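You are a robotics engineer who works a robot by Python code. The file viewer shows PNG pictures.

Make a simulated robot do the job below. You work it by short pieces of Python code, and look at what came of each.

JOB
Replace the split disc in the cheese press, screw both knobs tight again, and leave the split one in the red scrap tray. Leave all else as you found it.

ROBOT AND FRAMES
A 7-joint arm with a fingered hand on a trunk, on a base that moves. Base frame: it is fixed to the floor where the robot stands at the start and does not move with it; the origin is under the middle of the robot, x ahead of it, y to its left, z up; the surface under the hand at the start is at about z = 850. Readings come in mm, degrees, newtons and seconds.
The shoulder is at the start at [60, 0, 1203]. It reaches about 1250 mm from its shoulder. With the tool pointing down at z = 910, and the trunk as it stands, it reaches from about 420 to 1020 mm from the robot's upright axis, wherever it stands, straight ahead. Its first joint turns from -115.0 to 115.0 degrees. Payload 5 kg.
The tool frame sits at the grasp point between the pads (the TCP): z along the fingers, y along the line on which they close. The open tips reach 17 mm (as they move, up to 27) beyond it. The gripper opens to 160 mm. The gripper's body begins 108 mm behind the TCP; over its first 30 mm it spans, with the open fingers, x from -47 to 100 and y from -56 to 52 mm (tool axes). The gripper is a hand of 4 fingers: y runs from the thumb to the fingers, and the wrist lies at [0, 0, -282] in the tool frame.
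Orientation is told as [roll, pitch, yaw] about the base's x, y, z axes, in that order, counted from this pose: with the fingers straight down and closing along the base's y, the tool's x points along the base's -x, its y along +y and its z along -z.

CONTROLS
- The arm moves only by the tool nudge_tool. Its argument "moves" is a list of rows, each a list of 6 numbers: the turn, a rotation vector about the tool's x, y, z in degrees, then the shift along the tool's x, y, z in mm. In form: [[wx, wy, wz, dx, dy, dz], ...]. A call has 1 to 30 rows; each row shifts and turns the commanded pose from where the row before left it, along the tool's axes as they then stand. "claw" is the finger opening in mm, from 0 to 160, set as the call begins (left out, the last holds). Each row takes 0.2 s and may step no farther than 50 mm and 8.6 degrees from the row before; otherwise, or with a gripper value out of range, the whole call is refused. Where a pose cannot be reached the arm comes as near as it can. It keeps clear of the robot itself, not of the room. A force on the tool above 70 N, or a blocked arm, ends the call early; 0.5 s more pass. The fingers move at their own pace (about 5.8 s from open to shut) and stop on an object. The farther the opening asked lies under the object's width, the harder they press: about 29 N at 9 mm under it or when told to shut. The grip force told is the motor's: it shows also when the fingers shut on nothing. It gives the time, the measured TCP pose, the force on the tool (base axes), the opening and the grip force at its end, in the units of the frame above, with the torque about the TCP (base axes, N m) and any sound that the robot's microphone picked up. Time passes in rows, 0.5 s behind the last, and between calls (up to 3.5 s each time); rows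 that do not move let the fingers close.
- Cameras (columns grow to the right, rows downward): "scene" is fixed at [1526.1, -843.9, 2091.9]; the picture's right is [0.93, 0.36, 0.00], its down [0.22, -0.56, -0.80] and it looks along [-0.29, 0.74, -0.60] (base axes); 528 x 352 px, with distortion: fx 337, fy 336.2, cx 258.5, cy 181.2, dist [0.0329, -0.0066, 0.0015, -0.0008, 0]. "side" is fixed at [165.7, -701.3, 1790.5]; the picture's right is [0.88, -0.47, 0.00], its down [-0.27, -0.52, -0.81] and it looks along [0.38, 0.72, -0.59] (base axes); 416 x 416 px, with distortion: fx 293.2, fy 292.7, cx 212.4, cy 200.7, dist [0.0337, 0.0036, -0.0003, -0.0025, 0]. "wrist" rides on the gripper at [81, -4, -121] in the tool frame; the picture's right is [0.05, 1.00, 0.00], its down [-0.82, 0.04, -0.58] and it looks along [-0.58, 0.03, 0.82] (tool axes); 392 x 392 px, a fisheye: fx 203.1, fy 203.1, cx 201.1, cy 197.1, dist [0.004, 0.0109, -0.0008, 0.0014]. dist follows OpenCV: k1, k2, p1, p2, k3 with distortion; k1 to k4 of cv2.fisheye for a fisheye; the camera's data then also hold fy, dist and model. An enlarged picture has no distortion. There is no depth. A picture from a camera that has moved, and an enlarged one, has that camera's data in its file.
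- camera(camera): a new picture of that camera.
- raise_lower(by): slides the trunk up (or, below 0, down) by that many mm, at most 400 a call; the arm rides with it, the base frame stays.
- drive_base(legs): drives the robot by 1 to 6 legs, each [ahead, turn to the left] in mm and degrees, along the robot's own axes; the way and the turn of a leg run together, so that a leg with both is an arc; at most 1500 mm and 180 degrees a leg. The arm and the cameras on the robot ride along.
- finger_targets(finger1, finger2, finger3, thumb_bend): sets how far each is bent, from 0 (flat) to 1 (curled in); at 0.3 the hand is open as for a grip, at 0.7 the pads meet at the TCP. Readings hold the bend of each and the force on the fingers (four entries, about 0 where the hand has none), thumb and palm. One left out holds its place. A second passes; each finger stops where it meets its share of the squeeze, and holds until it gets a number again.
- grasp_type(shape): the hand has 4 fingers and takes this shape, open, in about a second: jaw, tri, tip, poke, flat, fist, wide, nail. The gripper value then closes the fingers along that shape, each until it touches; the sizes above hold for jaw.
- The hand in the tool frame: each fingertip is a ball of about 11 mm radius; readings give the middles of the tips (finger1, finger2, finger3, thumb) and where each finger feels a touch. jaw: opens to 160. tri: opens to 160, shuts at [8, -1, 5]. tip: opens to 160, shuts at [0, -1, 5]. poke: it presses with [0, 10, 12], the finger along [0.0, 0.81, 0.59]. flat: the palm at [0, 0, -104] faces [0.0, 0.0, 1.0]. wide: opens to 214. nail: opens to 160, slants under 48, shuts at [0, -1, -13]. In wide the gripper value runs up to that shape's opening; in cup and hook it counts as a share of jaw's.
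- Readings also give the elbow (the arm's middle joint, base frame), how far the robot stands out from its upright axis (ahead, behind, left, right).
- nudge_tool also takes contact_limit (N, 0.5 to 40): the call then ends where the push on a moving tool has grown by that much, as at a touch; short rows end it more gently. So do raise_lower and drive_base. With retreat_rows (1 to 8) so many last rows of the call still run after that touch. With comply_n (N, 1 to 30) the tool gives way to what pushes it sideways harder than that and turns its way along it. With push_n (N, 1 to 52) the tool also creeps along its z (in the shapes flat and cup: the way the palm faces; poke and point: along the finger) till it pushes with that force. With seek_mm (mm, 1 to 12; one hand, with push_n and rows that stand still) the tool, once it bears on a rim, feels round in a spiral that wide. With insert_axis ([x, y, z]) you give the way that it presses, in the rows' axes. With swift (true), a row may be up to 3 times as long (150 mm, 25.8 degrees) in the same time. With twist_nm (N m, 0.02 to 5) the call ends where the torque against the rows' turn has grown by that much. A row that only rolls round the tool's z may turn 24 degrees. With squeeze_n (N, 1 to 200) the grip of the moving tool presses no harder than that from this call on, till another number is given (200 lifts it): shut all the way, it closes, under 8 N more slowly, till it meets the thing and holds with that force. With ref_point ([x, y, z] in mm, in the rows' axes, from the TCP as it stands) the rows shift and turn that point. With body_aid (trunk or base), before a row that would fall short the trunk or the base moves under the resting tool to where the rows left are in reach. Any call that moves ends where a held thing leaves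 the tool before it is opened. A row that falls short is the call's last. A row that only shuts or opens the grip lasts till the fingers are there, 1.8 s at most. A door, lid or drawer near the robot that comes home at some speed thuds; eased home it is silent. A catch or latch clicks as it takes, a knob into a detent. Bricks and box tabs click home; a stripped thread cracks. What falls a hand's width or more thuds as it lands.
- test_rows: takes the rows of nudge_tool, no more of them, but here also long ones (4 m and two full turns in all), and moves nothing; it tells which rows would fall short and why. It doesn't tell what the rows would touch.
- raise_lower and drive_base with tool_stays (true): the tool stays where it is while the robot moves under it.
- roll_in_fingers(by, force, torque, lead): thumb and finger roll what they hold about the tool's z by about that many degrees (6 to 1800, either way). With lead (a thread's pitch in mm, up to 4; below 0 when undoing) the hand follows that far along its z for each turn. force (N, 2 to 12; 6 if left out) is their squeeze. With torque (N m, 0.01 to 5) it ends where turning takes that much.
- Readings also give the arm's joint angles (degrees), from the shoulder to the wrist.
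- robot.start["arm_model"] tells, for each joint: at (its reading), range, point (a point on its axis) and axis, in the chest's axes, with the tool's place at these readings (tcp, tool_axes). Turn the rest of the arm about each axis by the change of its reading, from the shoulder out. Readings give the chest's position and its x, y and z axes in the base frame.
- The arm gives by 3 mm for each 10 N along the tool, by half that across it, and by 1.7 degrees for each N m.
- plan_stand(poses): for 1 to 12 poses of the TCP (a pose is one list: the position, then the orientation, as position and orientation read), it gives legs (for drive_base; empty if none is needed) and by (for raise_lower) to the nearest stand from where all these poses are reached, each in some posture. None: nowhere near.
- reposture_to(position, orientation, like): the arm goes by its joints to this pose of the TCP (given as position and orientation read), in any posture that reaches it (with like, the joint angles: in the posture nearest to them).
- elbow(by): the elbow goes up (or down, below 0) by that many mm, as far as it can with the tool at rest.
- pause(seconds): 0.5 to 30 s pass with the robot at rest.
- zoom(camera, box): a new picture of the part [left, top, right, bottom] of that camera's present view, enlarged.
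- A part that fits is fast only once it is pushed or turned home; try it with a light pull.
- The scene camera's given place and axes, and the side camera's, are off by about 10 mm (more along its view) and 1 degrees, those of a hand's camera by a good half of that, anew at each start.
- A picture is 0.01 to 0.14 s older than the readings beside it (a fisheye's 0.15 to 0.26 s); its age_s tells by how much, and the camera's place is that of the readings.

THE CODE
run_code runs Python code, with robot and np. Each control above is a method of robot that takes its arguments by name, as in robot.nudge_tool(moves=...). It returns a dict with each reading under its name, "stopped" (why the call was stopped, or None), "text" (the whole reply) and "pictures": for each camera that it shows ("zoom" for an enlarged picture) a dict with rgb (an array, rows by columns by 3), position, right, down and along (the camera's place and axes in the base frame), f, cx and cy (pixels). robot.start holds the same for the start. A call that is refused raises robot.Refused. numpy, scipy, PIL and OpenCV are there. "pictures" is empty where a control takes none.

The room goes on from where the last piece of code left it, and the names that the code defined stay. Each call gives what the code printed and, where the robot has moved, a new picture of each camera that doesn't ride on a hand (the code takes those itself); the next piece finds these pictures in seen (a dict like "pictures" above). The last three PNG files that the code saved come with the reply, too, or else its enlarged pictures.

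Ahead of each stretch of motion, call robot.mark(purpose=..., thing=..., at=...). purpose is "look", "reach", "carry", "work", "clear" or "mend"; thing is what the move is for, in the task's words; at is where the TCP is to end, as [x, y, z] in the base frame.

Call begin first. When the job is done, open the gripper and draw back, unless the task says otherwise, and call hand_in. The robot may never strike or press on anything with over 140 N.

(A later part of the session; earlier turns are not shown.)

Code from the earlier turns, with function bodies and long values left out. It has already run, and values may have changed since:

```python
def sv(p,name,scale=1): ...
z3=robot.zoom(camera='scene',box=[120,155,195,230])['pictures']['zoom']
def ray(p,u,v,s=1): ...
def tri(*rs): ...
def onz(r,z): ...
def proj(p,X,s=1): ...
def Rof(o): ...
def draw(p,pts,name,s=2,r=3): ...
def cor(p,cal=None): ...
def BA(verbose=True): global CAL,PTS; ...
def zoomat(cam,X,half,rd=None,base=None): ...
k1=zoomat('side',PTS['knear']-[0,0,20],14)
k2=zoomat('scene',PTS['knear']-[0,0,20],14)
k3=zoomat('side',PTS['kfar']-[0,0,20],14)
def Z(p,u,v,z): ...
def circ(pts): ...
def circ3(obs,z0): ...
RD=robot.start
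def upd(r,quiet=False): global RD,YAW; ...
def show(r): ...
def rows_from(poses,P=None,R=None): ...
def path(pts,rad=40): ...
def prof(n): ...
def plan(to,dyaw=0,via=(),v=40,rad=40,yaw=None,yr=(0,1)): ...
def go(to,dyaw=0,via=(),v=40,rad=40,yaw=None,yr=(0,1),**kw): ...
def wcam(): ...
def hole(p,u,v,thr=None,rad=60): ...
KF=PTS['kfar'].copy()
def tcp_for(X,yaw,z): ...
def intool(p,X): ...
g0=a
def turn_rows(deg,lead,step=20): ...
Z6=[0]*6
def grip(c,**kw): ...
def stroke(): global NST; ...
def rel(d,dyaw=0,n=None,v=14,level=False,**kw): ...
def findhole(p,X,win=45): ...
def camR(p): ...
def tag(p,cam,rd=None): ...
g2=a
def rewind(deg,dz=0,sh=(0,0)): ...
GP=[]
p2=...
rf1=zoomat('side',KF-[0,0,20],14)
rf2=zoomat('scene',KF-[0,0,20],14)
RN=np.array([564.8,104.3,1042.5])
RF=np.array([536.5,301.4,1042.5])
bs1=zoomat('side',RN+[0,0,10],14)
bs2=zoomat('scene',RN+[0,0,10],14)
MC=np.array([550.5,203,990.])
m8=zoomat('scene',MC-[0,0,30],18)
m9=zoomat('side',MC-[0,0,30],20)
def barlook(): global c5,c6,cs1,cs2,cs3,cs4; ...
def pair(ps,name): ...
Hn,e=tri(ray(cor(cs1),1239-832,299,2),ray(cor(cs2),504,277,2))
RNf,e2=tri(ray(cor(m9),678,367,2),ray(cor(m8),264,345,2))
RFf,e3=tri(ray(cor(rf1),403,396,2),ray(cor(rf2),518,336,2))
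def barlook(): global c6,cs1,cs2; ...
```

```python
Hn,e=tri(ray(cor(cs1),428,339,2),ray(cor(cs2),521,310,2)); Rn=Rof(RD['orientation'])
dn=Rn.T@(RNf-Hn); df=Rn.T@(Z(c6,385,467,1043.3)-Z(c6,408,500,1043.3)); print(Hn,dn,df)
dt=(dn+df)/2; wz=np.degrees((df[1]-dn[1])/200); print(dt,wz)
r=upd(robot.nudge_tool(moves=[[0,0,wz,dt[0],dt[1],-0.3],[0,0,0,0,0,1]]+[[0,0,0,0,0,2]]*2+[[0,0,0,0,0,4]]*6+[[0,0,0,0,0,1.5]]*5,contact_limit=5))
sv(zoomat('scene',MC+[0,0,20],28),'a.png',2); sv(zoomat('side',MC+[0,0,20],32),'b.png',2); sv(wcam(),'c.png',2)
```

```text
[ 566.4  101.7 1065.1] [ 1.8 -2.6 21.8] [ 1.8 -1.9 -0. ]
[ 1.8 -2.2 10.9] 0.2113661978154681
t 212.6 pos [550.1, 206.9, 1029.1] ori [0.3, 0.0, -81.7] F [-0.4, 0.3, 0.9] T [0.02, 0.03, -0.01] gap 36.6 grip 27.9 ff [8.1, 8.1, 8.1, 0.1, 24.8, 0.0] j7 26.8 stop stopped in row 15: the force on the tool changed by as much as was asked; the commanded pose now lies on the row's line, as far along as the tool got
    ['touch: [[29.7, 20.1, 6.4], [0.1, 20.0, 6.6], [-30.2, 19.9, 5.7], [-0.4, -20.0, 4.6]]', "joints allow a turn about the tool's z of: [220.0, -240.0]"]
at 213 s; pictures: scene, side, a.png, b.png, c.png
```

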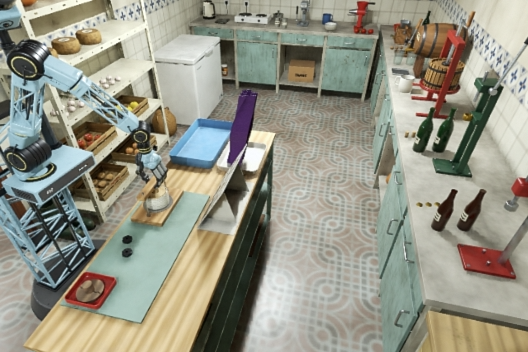

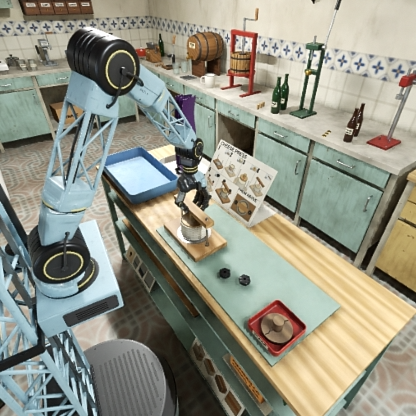

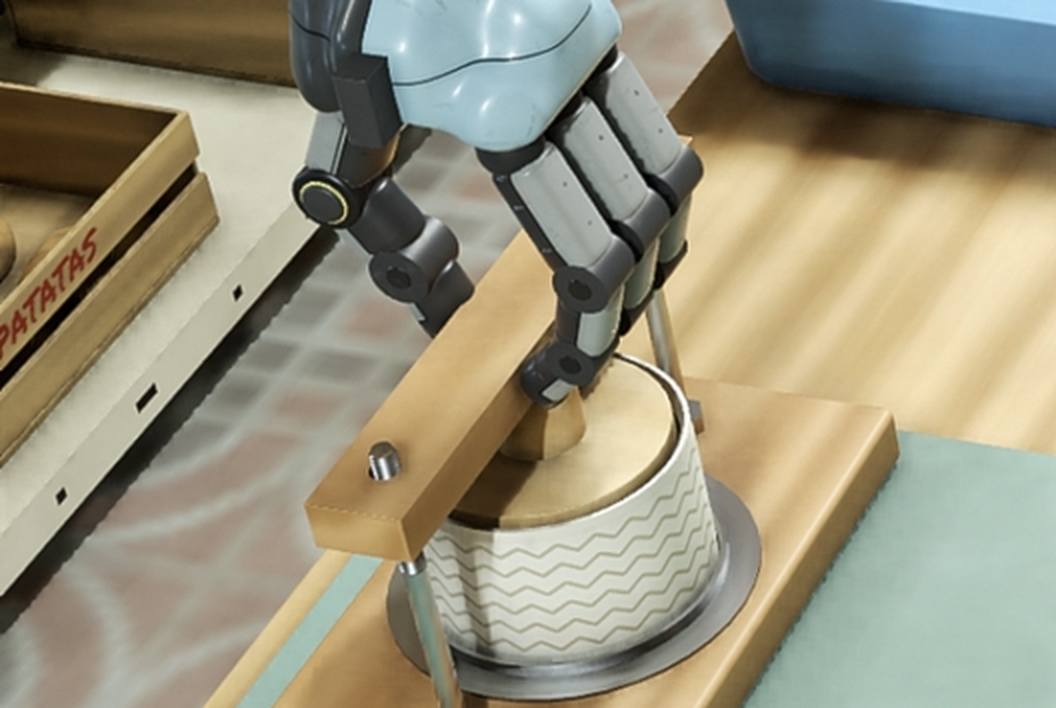

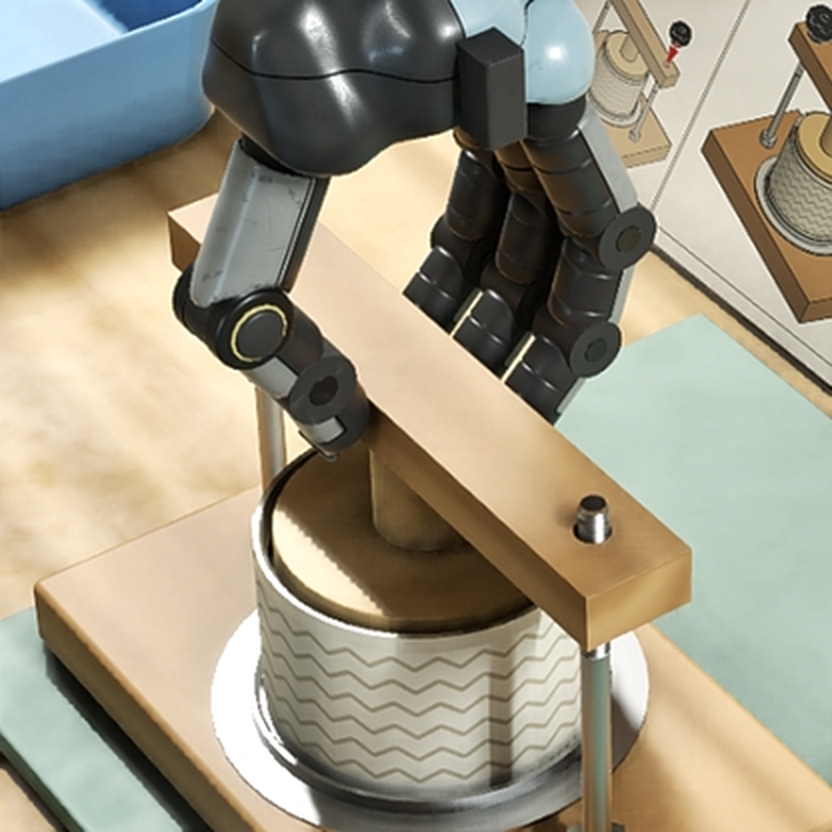

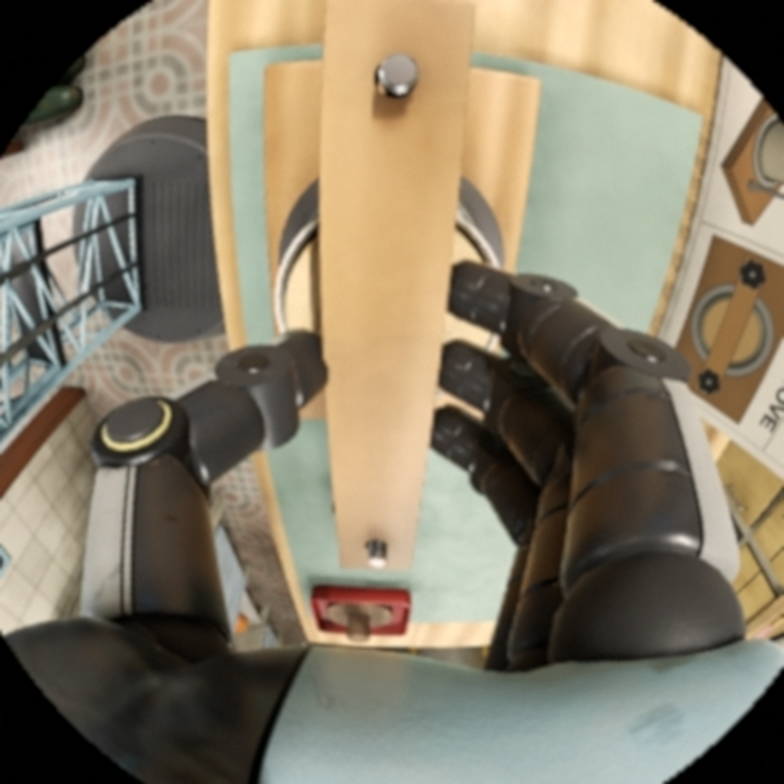

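```python
robot.mark(purpose='clear',thing='crossbar of the press',at=[550,206,1095])
grip(56)
upd(robot.nudge_tool(moves=[[0,0,0,0,0,-d] for d in (11,22,22,11)]))
K2=Z(p2,393,402,888.5); print(K2)
T=np.array([560,-56.5,886])
robot.mark(purpose='reach',thing='far knob',at=T.tolist())
upd(robot.grasp_type(shape='tip'))
go(T+[0,0,38],24,yaw=-57,via=[[560,-60,1115],T+[0,0,110]],rad=70,v=30,claw=60)
q1=zoomat('wrist',K2,45); draw(cor(q1),[K2],'a.png'); print(q1['P'])
e1=zoomat('side',KF-[0,0,20],14);e2=zoomat('scene',KF-[0,0,20],14); pair([rf1,e1],'b.png'); sv(e2,'c.png',2)
print([(p['cx'],p['cy']) for p in (rf1,e1,rf2,e2)])
```

```text
t 213.9 pos [550.2, 207.1, 1028.9] ori [0.3, 0.0, -81.7] F [-0.3, 0.2, -0.5] T [-0.01, 0.0, -0.02] gap 56.4 grip 0.1 ff [0.0, 0.0, 0.0, 0.0, 0.0, 0.0] j7 26.9 stop None
    ['mean force: [0.13, -0.26, 0.29]', "joints allow a turn about the tool's z of: [220.0, -240.0]"]
t 215.1 pos [548.5, 207.4, 1096.8] ori [0.3, -0.1, -81.5] F [-0.3, -0.9, 0.0] T [0.0, 0.01, -0.03] gap 56.5 grip 0.1 ff [0.0, 0.0, 0.0, 0.1, 0.0, 0.0] j7 23.2 stop None
    ["joints allow a turn about the tool's z of: [160.0, -250.0]"]
[559.7 -58.  888.5]
t 216.0 pos [548.7, 207.5, 1096.6] ori [0.3, 0.0, -81.7] F [0.0, 0.7, -0.7] T [-0.02, 0.04, 0.03] gap 158.6 grip 0.1 ff [0.0, 0.1, 0.1, 0.0, 0.1, 0.0] j7 23.2 stop None
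t 219.8 pos [560.5, -58.1, 922.0] ori [0.1, 0.0, -57.1] F [-0.4, 0.0, 0.1] T [-0.03, -0.02, 0.01] gap 59.7 grip 0.0 ff [0.0, 0.1, 0.0, 0.0, 0.0, 0.0] j7 -23.5 stop None
    ["joints allow a turn about the tool's z of: [270.0, -190.0]"]
[559.7 -59.9 923.6]
[(673.0, 292.2), (687.6, 292.2), (1478.0, 331.2), (1478.0, 331.2)]
at 220 s; pictures: scene, side, a.png, b.png, c.png
```

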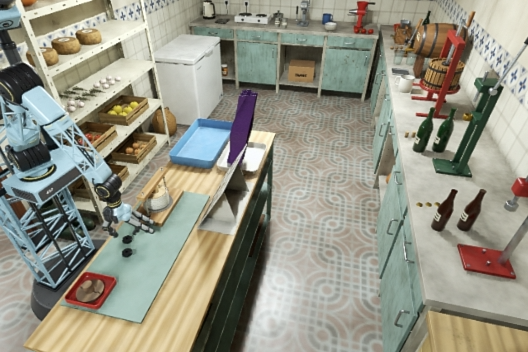

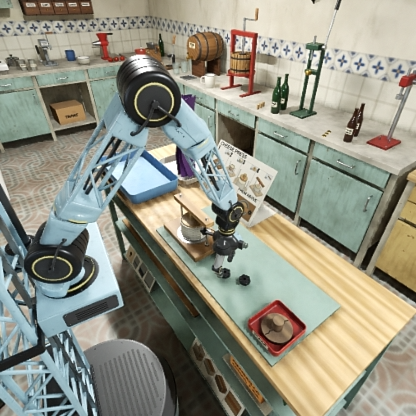

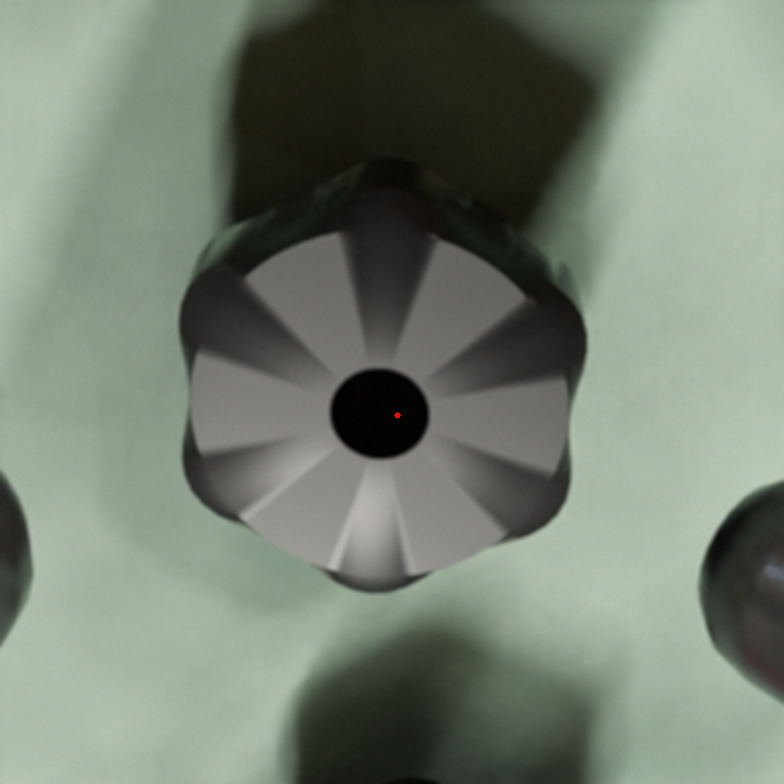

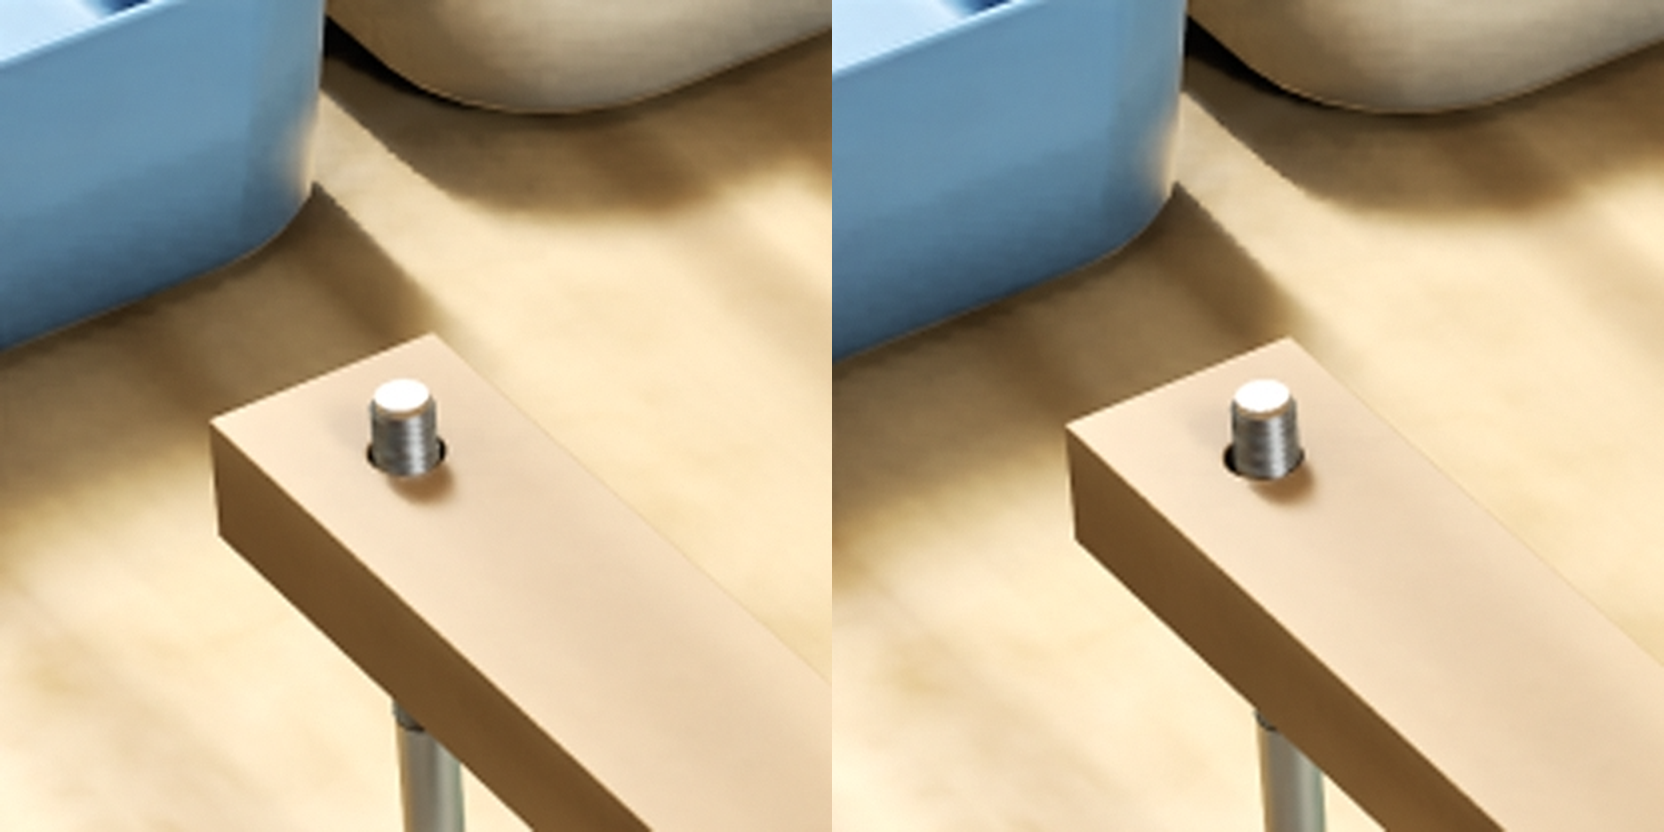

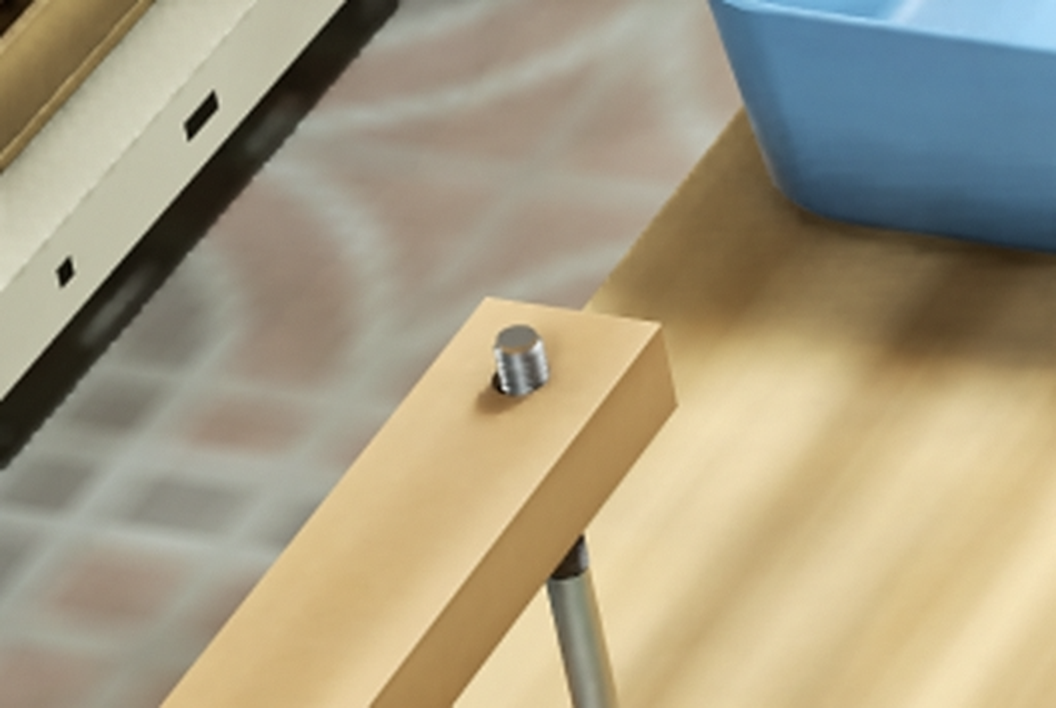

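```python
X=Z(q1,380,413,888.3); print(intool(q1,X))
d=X-(q1['P']+q1['R']@np.array([0.3,-0.8,-2.0])); d[2]+=0.7; print(d)
rel(d,v=15,claw=55)
r=grip(30); print(r['fingertips'])
q2=zoomat('wrist',K2,45); sv(q2,'a.png',2)
def knob_in_tool(p,u,v,zt=-2.0):
    o,d=ray(cor(p),u,v,2); o=intool(p,o); d=p['R'].T@d; return onz((o,d),zt)
u,v,rr=findhole(q2,K2); print(u,v,rr/q2['f'],knob_in_tool(q2,u,v))
for g in (g0,g2,GP[-1][0],p2):
    u,v,rr=findhole(g,g['P']); print(rr/g['f'],knob_in_tool(g,u,v))
```

```text
[ 1.7 -0.8 35.3]
[ -0.7   1.2 -36.6]
t 221.1 pos [558.0, -59.6, 887.0] ori [0.2, 0.0, -57.1] F [0.2, 0.1, 0.1] T [-0.03, 0.04, 0.0] gap 55.8 grip 0.1 ff [0.0, 0.0, 0.0, 0.0, 0.1, 0.0] j7 -21.9 stop None
    ["joints allow a turn about the tool's z of: [270.0, -190.0]"]
t 222.4 pos [558.0, -59.5, 887.0] ori [0.2, -0.1, -57.1] F [0.0, 0.1, 0.2] T [0.0, -0.02, 0.01] gap 43.3 grip 28.6 ff [0.0, 25.7, 0.0, 0.0, 26.6, 0.0] j7 -21.9 stop None
    ['mean force: [0.04, -0.03, -0.08]', 'touch: [-, [-2.2, 22.6, 5.4], -, [0.8, -23.1, 3.1]]', "joints allow a turn about the tool's z of: [270.0, -190.0]"]
[[29.5, 111.3, -4.5], [-0.4, 29.4, 4.8], [-30.1, 112.0, -3.0], [-0.1, -32.8, 2.9]]
362.509507346586 401.72385479688853 0.06393358333883224 [-0.5 -0.6 -2. ]
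0.06491479347369454 [ 2.1 -1.3 -2. ]
0.06253174565962863 [-2.8 -1.6 -2. ]
0.0633845150896162 [ 1.7 -0.5 -2. ]
0.06126327951549701 [ 1.3 -0.8 -2. ]
at 222 s; pictures: scene, side, a.png
```

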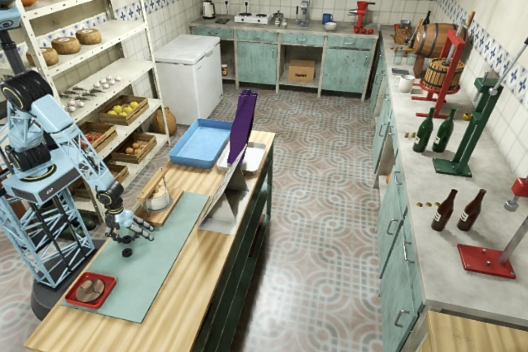

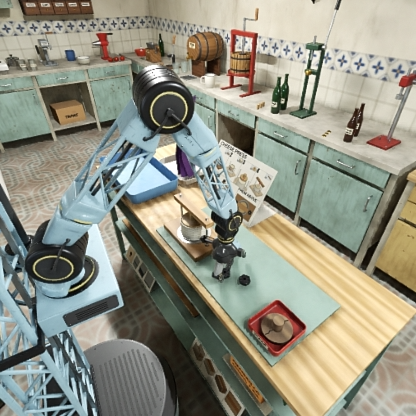

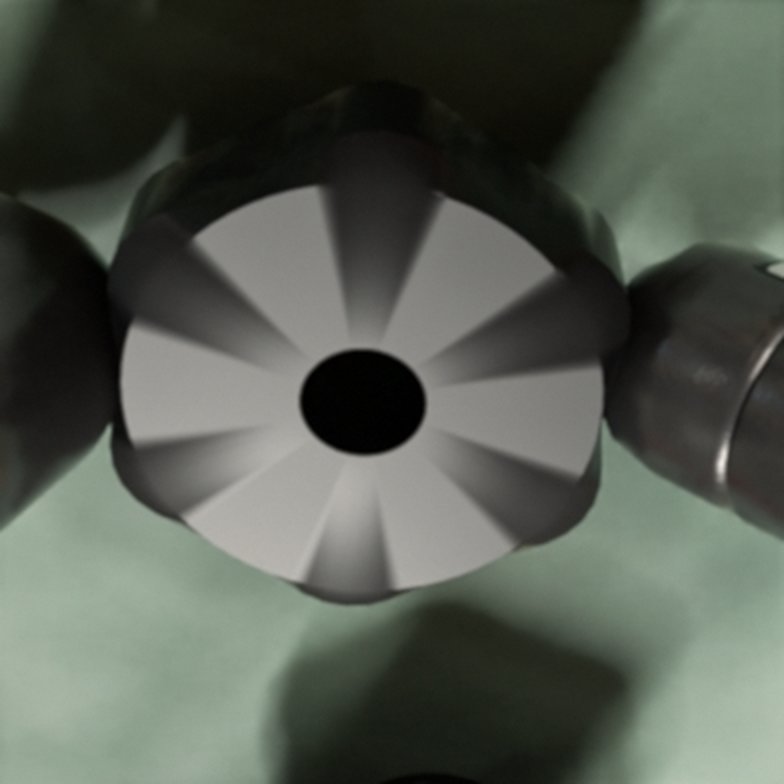

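```python
REF=[-0.4,-0.7,0]
T=np.array([536.2,301.4,1067.])-Rof([0,0,128.3])@np.array(REF)
robot.mark(purpose='carry',thing='far knob',at=(T-[0,0,5]).tolist())
P0=np.array(RD['position'])
go(T+[0,0,14],185,yaw=128.3,via=[P0+[0,0,130],[552,30,1125],T+[0,0,65]],rad=45,v=42,yr=(0.1,0.92))
upd(robot.nudge_tool(moves=[[0,0,0,0,0,d] for d in (3,2.5,2,1.5)],contact_limit=3))
def klook(R_):
    global q3,q4,q5
    q3=zoomat('wrist',R_+[0,0,15],70); q4=zoomat('scene',R_+[0,0,5],12); q5=zoomat('side',R_+[0,0,5],14)
    sv(q3,'a.png',2); draw(cor(q4),[R_,R_+[0,0,30]],'b.png',r=2); draw(cor(q5),[R_,R_+[0,0,30]],'c.png',r=2); print(q3['P'])
klook(RFf)
```

```text
t 228.7 pos [537.2, 303.7, 1079.3] ori [0.1, -0.2, 128.1] F [-0.1, -0.1, -0.3] T [0.02, 0.0, 0.0] gap 42.9 grip 29.0 ff [0.1, 25.7, 0.0, 0.0, 26.6, 0.0] j7 -151.8 stop None
    ['touch: [-, [-1.6, 22.8, 5.3], -, [1.0, -22.6, 2.7]]', "joints allow a turn about the tool's z of: [360.0, -40.0]"]
t 229.8 pos [537.2, 303.5, 1070.7] ori [0.1, -0.2, 128.1] F [-0.3, 0.3, -0.3] T [-0.01, -0.01, 0.0] gap 42.9 grip 29.0 ff [0.0, 25.8, 0.1, 0.0, 26.6, 0.0] j7 -151.1 stop None
    ['touch: [-, [-2.2, 22.7, 4.9], -, [1.3, -23.0, 2.9]]', "joints allow a turn about the tool's z of: [360.0, -40.0]"]
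[ 535.7  303.6 1070.8]
at 230 s; pictures: scene, side, a.png, b.png, c.png
```

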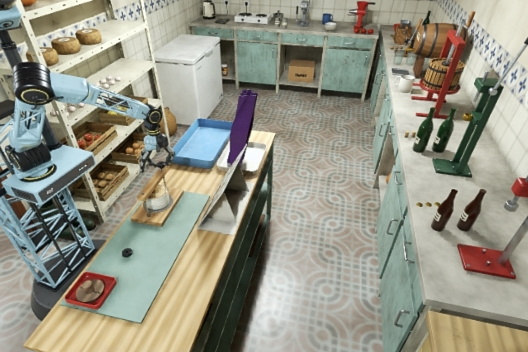

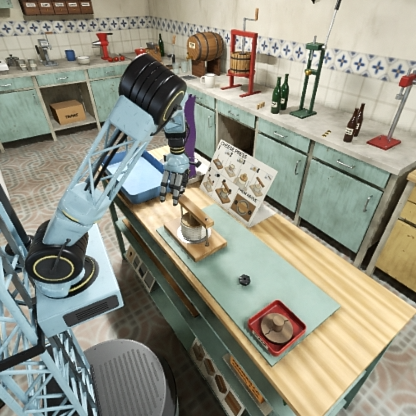

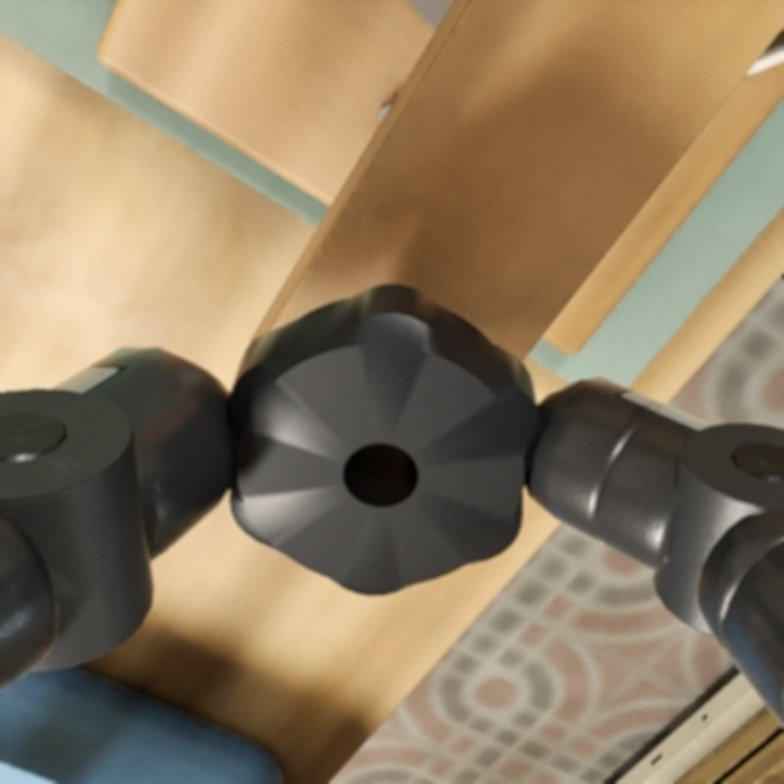

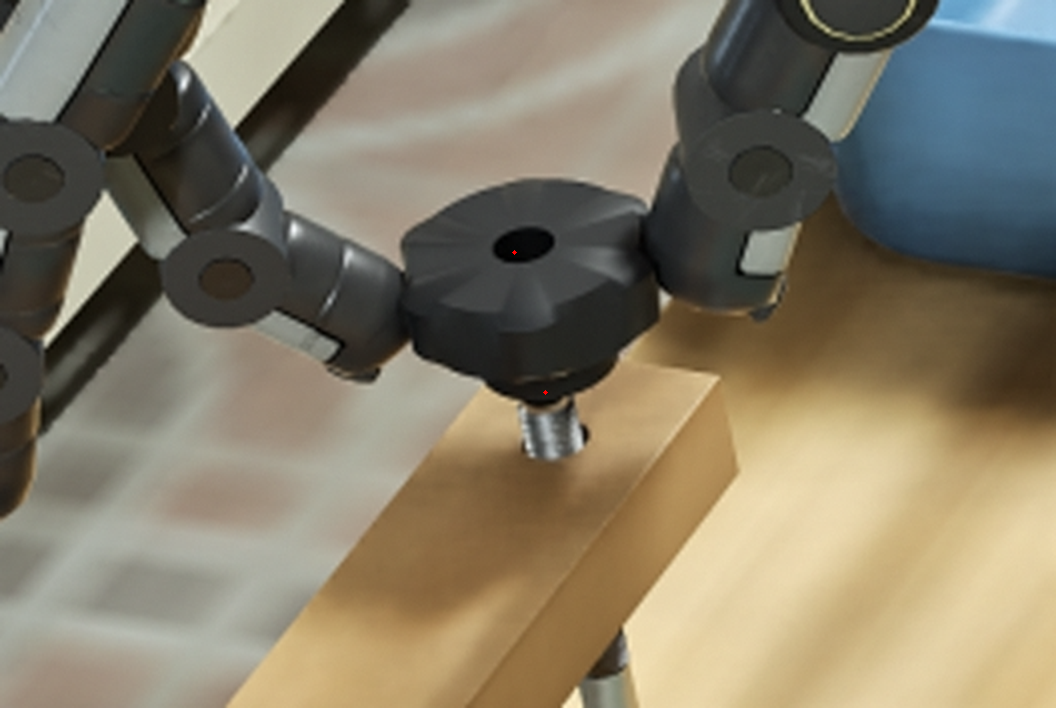

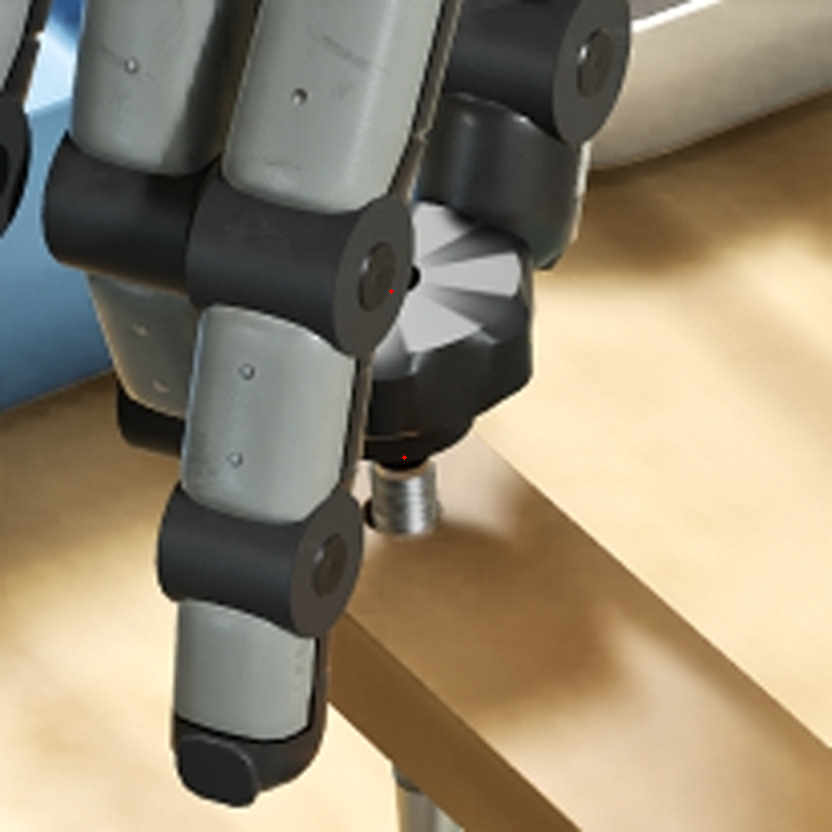

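```python
Hk,e=tri(ray(cor(q4),524,244,2),ray(cor(q5),384.5,276,2)); print(Hk,e,RFf-Hk)
dt=Rof(RD['orientation']).T@((RFf-Hk)*[1,1,0])
upd(robot.nudge_tool(moves=[[0,0,0,dt[0]/2,dt[1]/2,1.5]]*2,contact_limit=3))
klook(RFf)
```

```text
[ 535.9  304.2 1073.8] [0.5, 0.5] [ -0.4  -2.7 -30.5]
t 230.7 pos [537.6, 301.4, 1068.6] ori [0.1, -0.1, 128.1] F [0.7, -1.2, -0.3] T [0.02, 0.05, 0.01] gap 42.9 grip 29.2 ff [0.0, 25.8, 0.0, 0.1, 26.5, 0.0] j7 -151.1 stop None
    ['touch: [-, [-2.3, 22.5, 5.1], -, [1.0, -22.5, 3.0]]', "joints allow a turn about the tool's z of: [360.0, -40.0]"]
[ 537.3  300.2 1066.7]
at 231 s; pictures: scene, side, a.png, b.png, c.png
```

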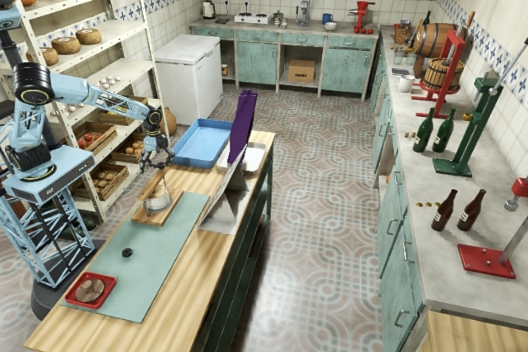

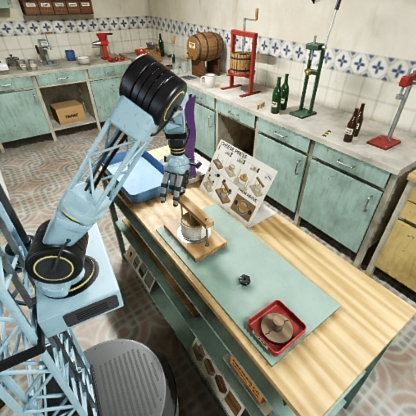

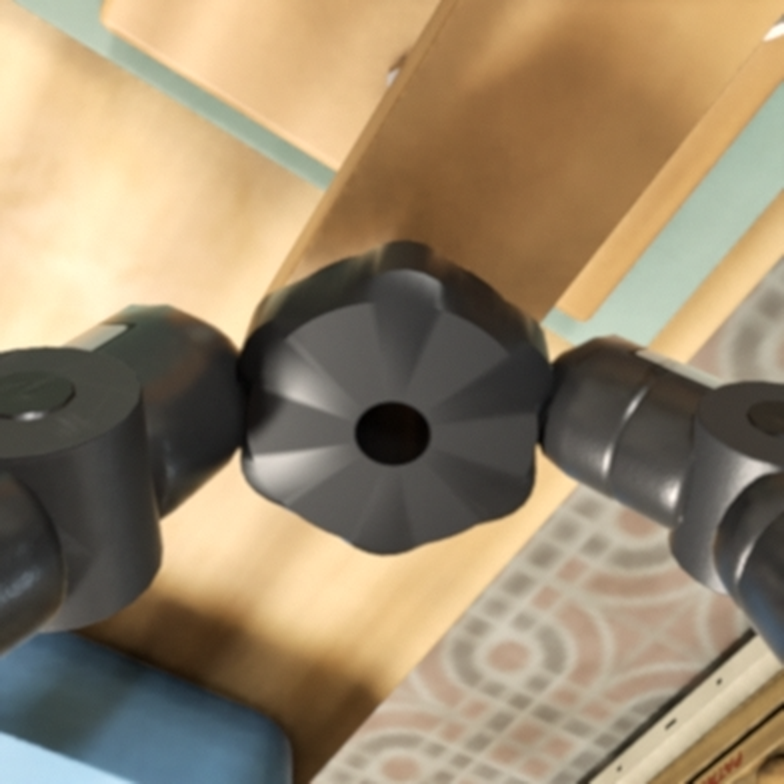

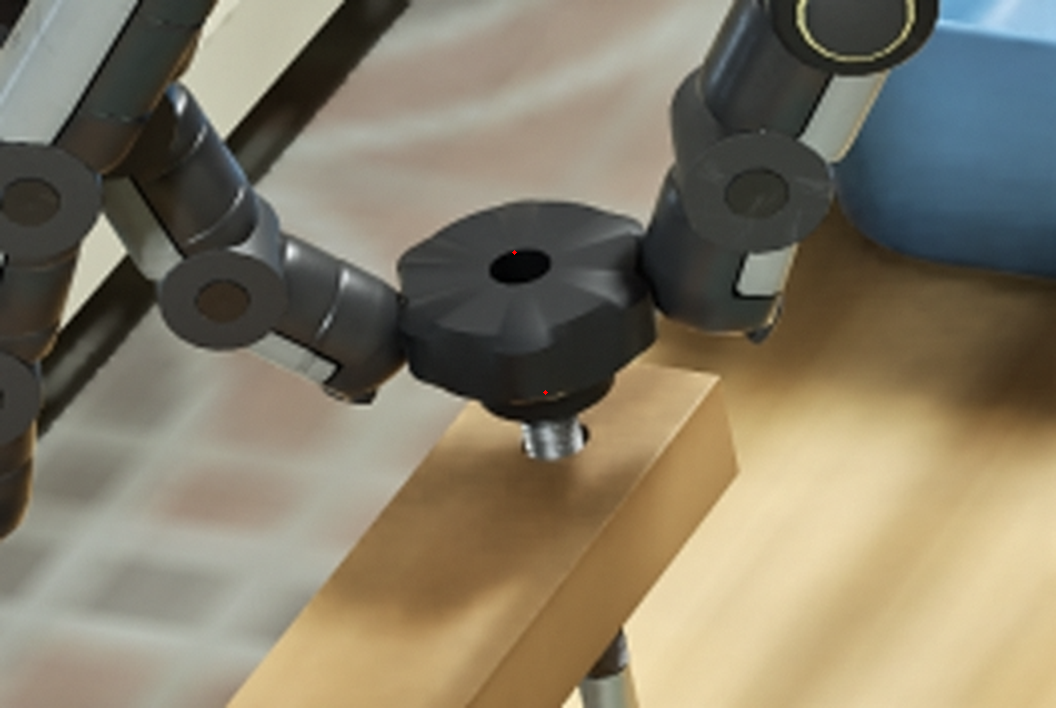

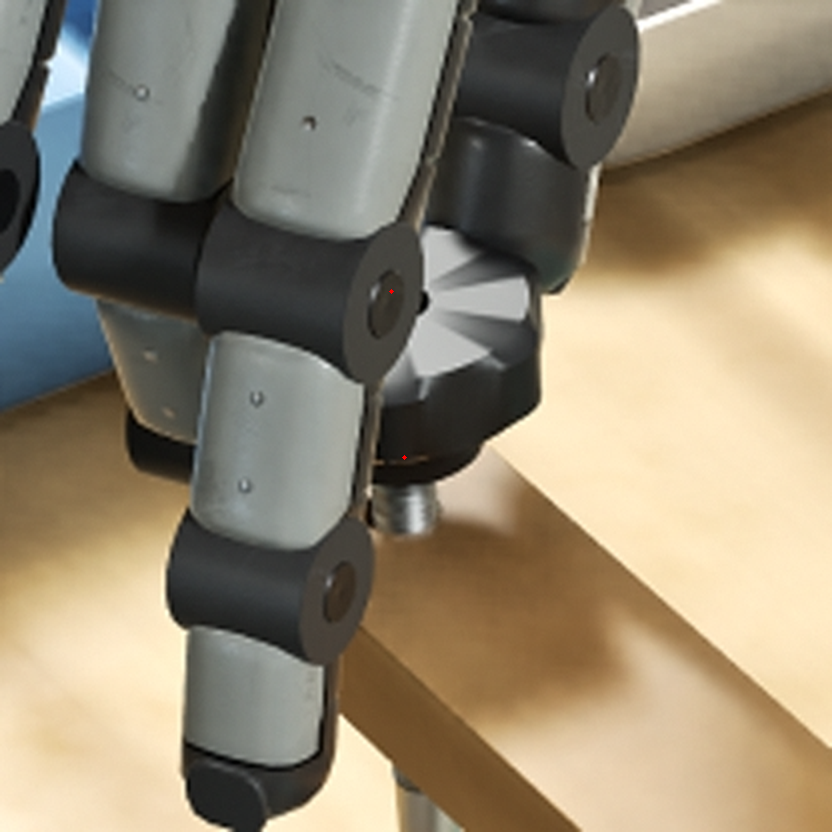

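```python
Hk,e=tri(ray(cor(q4),520,266,2),ray(cor(q5),393.5,301,2)); print(Hk,e,RFf-Hk)
dt=Rof(RD['orientation']).T@((RFf-Hk)*[1,1,0])
upd(robot.nudge_tool(moves=[[0,0,0,dt[0],dt[1],1.2]]+[[0,0,0,0,0,1.2]]*8,contact_limit=4))
klook(RFf)
def ktop(R_):
    z=zoomat('scene',R_+[0,0,5],12); u,v,rr=findhole(z,R_+[0,0,18],18); o,d=ray(cor(z),u,v,2)
    X,e=tri((o,d),(R_,np.array([0,0,1.]))); return z,round(float(X[2]),2),e[0]*2,round(rr,1)
print(ktop(RFf)[1:])
```

```text
[ 536.1  301.8 1070.7] [0.5, 0.5] [ -0.6  -0.3 -27.5]
t 232.6 pos [536.1, 300.5, 1062.1] ori [0.1, -0.1, 128.1] F [0.1, 0.3, 0.4] T [0.0, 0.04, 0.03] gap 42.5 grip 28.6 ff [0.0, 26.0, 0.1, 0.0, 26.9, 0.0] j7 -150.7 stop stopped in row 7: the force on the tool changed by as much as was asked; the commanded pose now lies on the row's line, as far along as the tool got
    ['touch: [-, [-1.8, 22.9, 4.7], -, [-0.1, -23.9, 2.7]]', "joints allow a turn about the tool's z of: [360.0, -40.0]"]
[ 535.3  300.7 1060.4]
(1063.64, 0.4, np.float64(21.2))
at 233 s; pictures: scene, side, a.png, b.png, c.png
```

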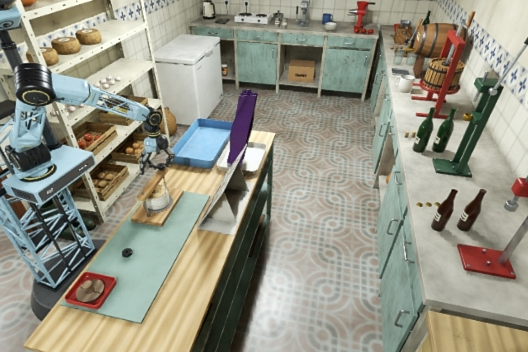

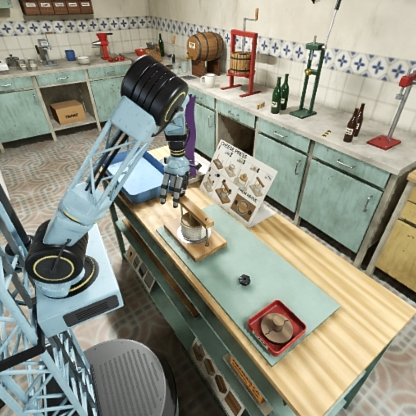

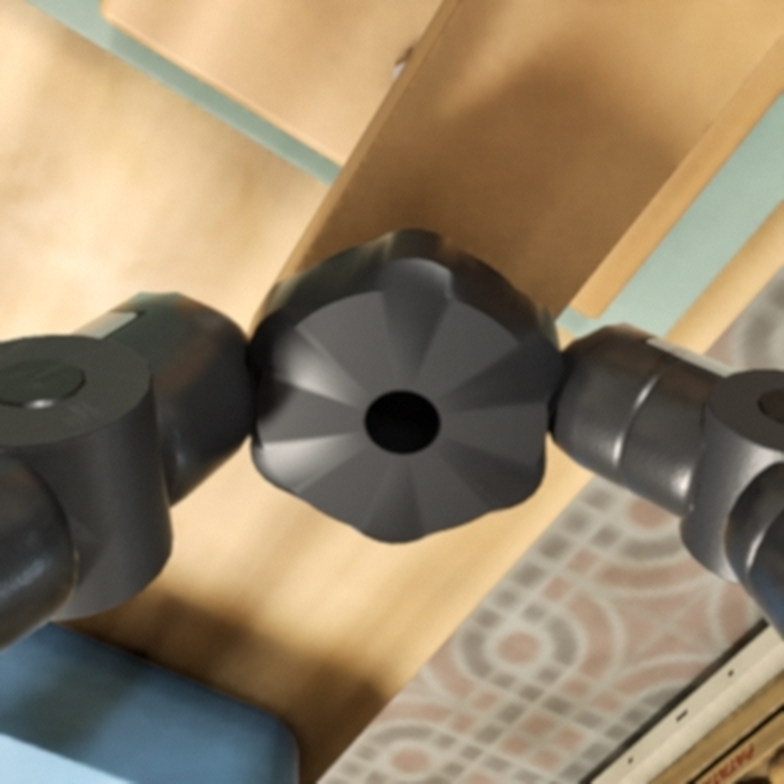

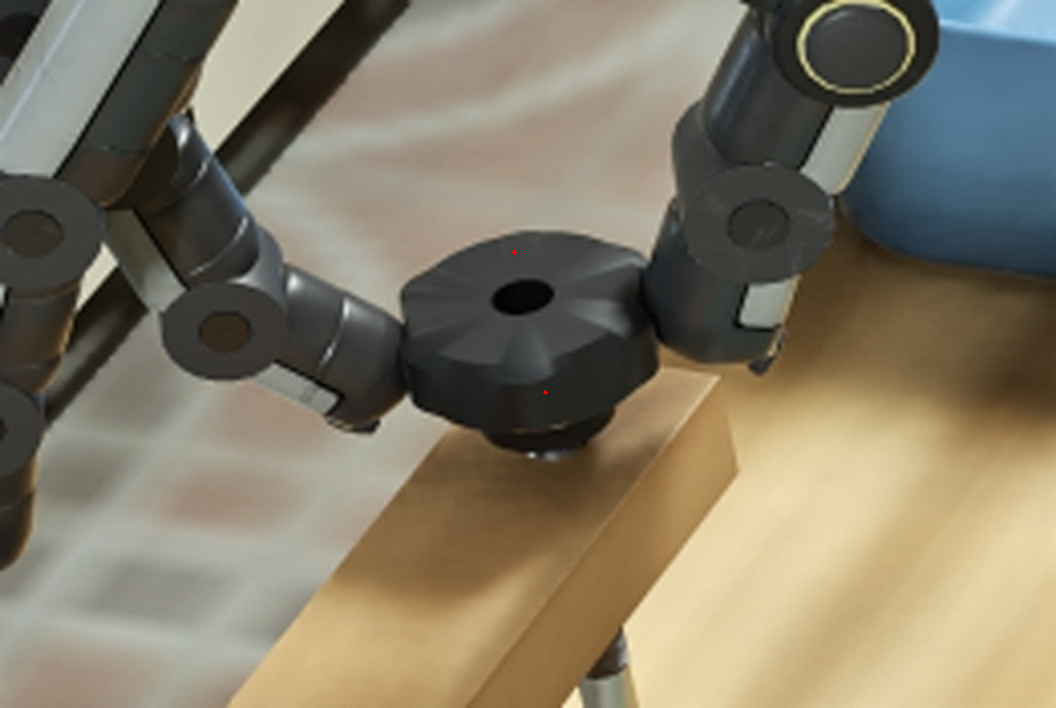

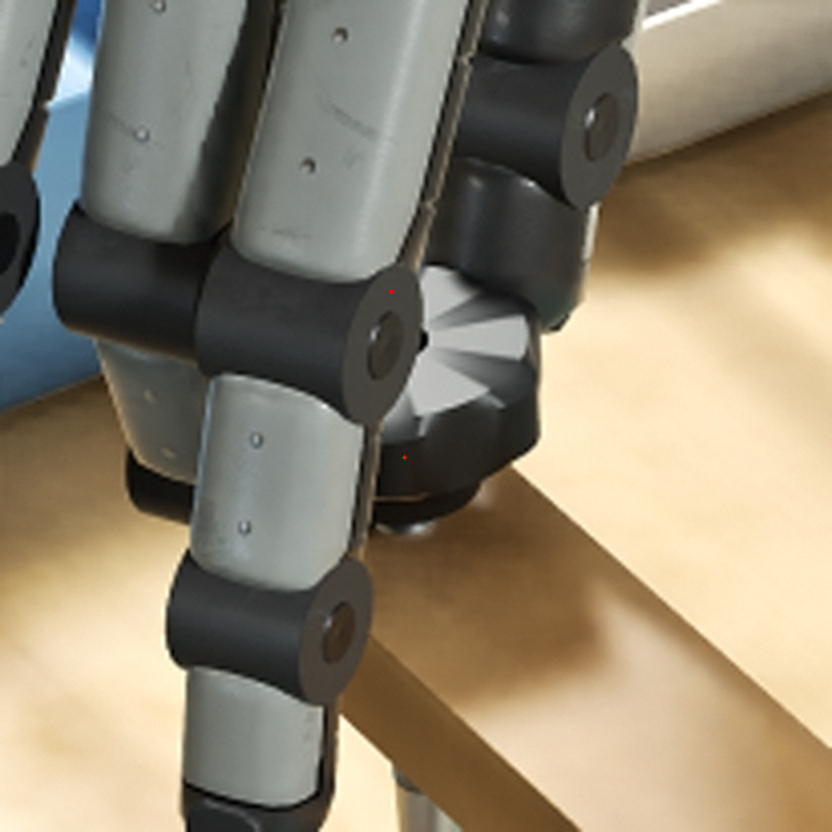

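```python
robot.mark(purpose='work',thing='far knob',at=[536,301,1055.5])
rows=turn_rows(300,1.5,18); rows[0][5]+=1.0
r=upd(robot.nudge_tool(moves=rows+[Z6]*2,ref_point=REF,twist_nm=0.3))
z,*k=ktop(RFf); print(k); sv(z,'a.png',2)
sv(zoomat('wrist',KF,60),'b.png',2)
print('orig far',tri(ray(cor(k3),399,307,2),(RFf,np.array([0,0,1.]))),tri(ray(cor(z3),564,102,2),(RFf,np.array([0,0,1.]))))
print('orig near',tri(ray(cor(k1),402,286,2),ray(cor(k2),497,277,2)))
```

```text
t 236.8 pos [537.5, 302.3, 1059.0] ori [-0.1, -0.2, -172.5] F [-1.7, 3.5, 2.7] T [-0.01, -0.03, 0.03] gap 42.4 grip 29.1 ff [0.0, 25.5, 0.0, 0.0, 29.1, 0.0] j7 110.3 stop None
    ['mean force: [-1.1, 2.41, 3.34]', 'touch: [-, [-1.9, 23.3, 5.2], -, [0.7, -23.6, 3.1]]', "joints allow a turn about the tool's z of: [110.0, -340.0]"]
[1087.84, 18.4, np.float64(69.2)]
orig far (array([ 535.7,  301.4, 1059.6]), [0.2, 0.2]) (array([ 536.2,  302.1, 1058.7]), [0.9, 0.9])
orig near (array([ 563.5,  103.6, 1058.6]), [0.1, 0.1])
at 237 s; pictures: scene, side, a.png, b.png
```

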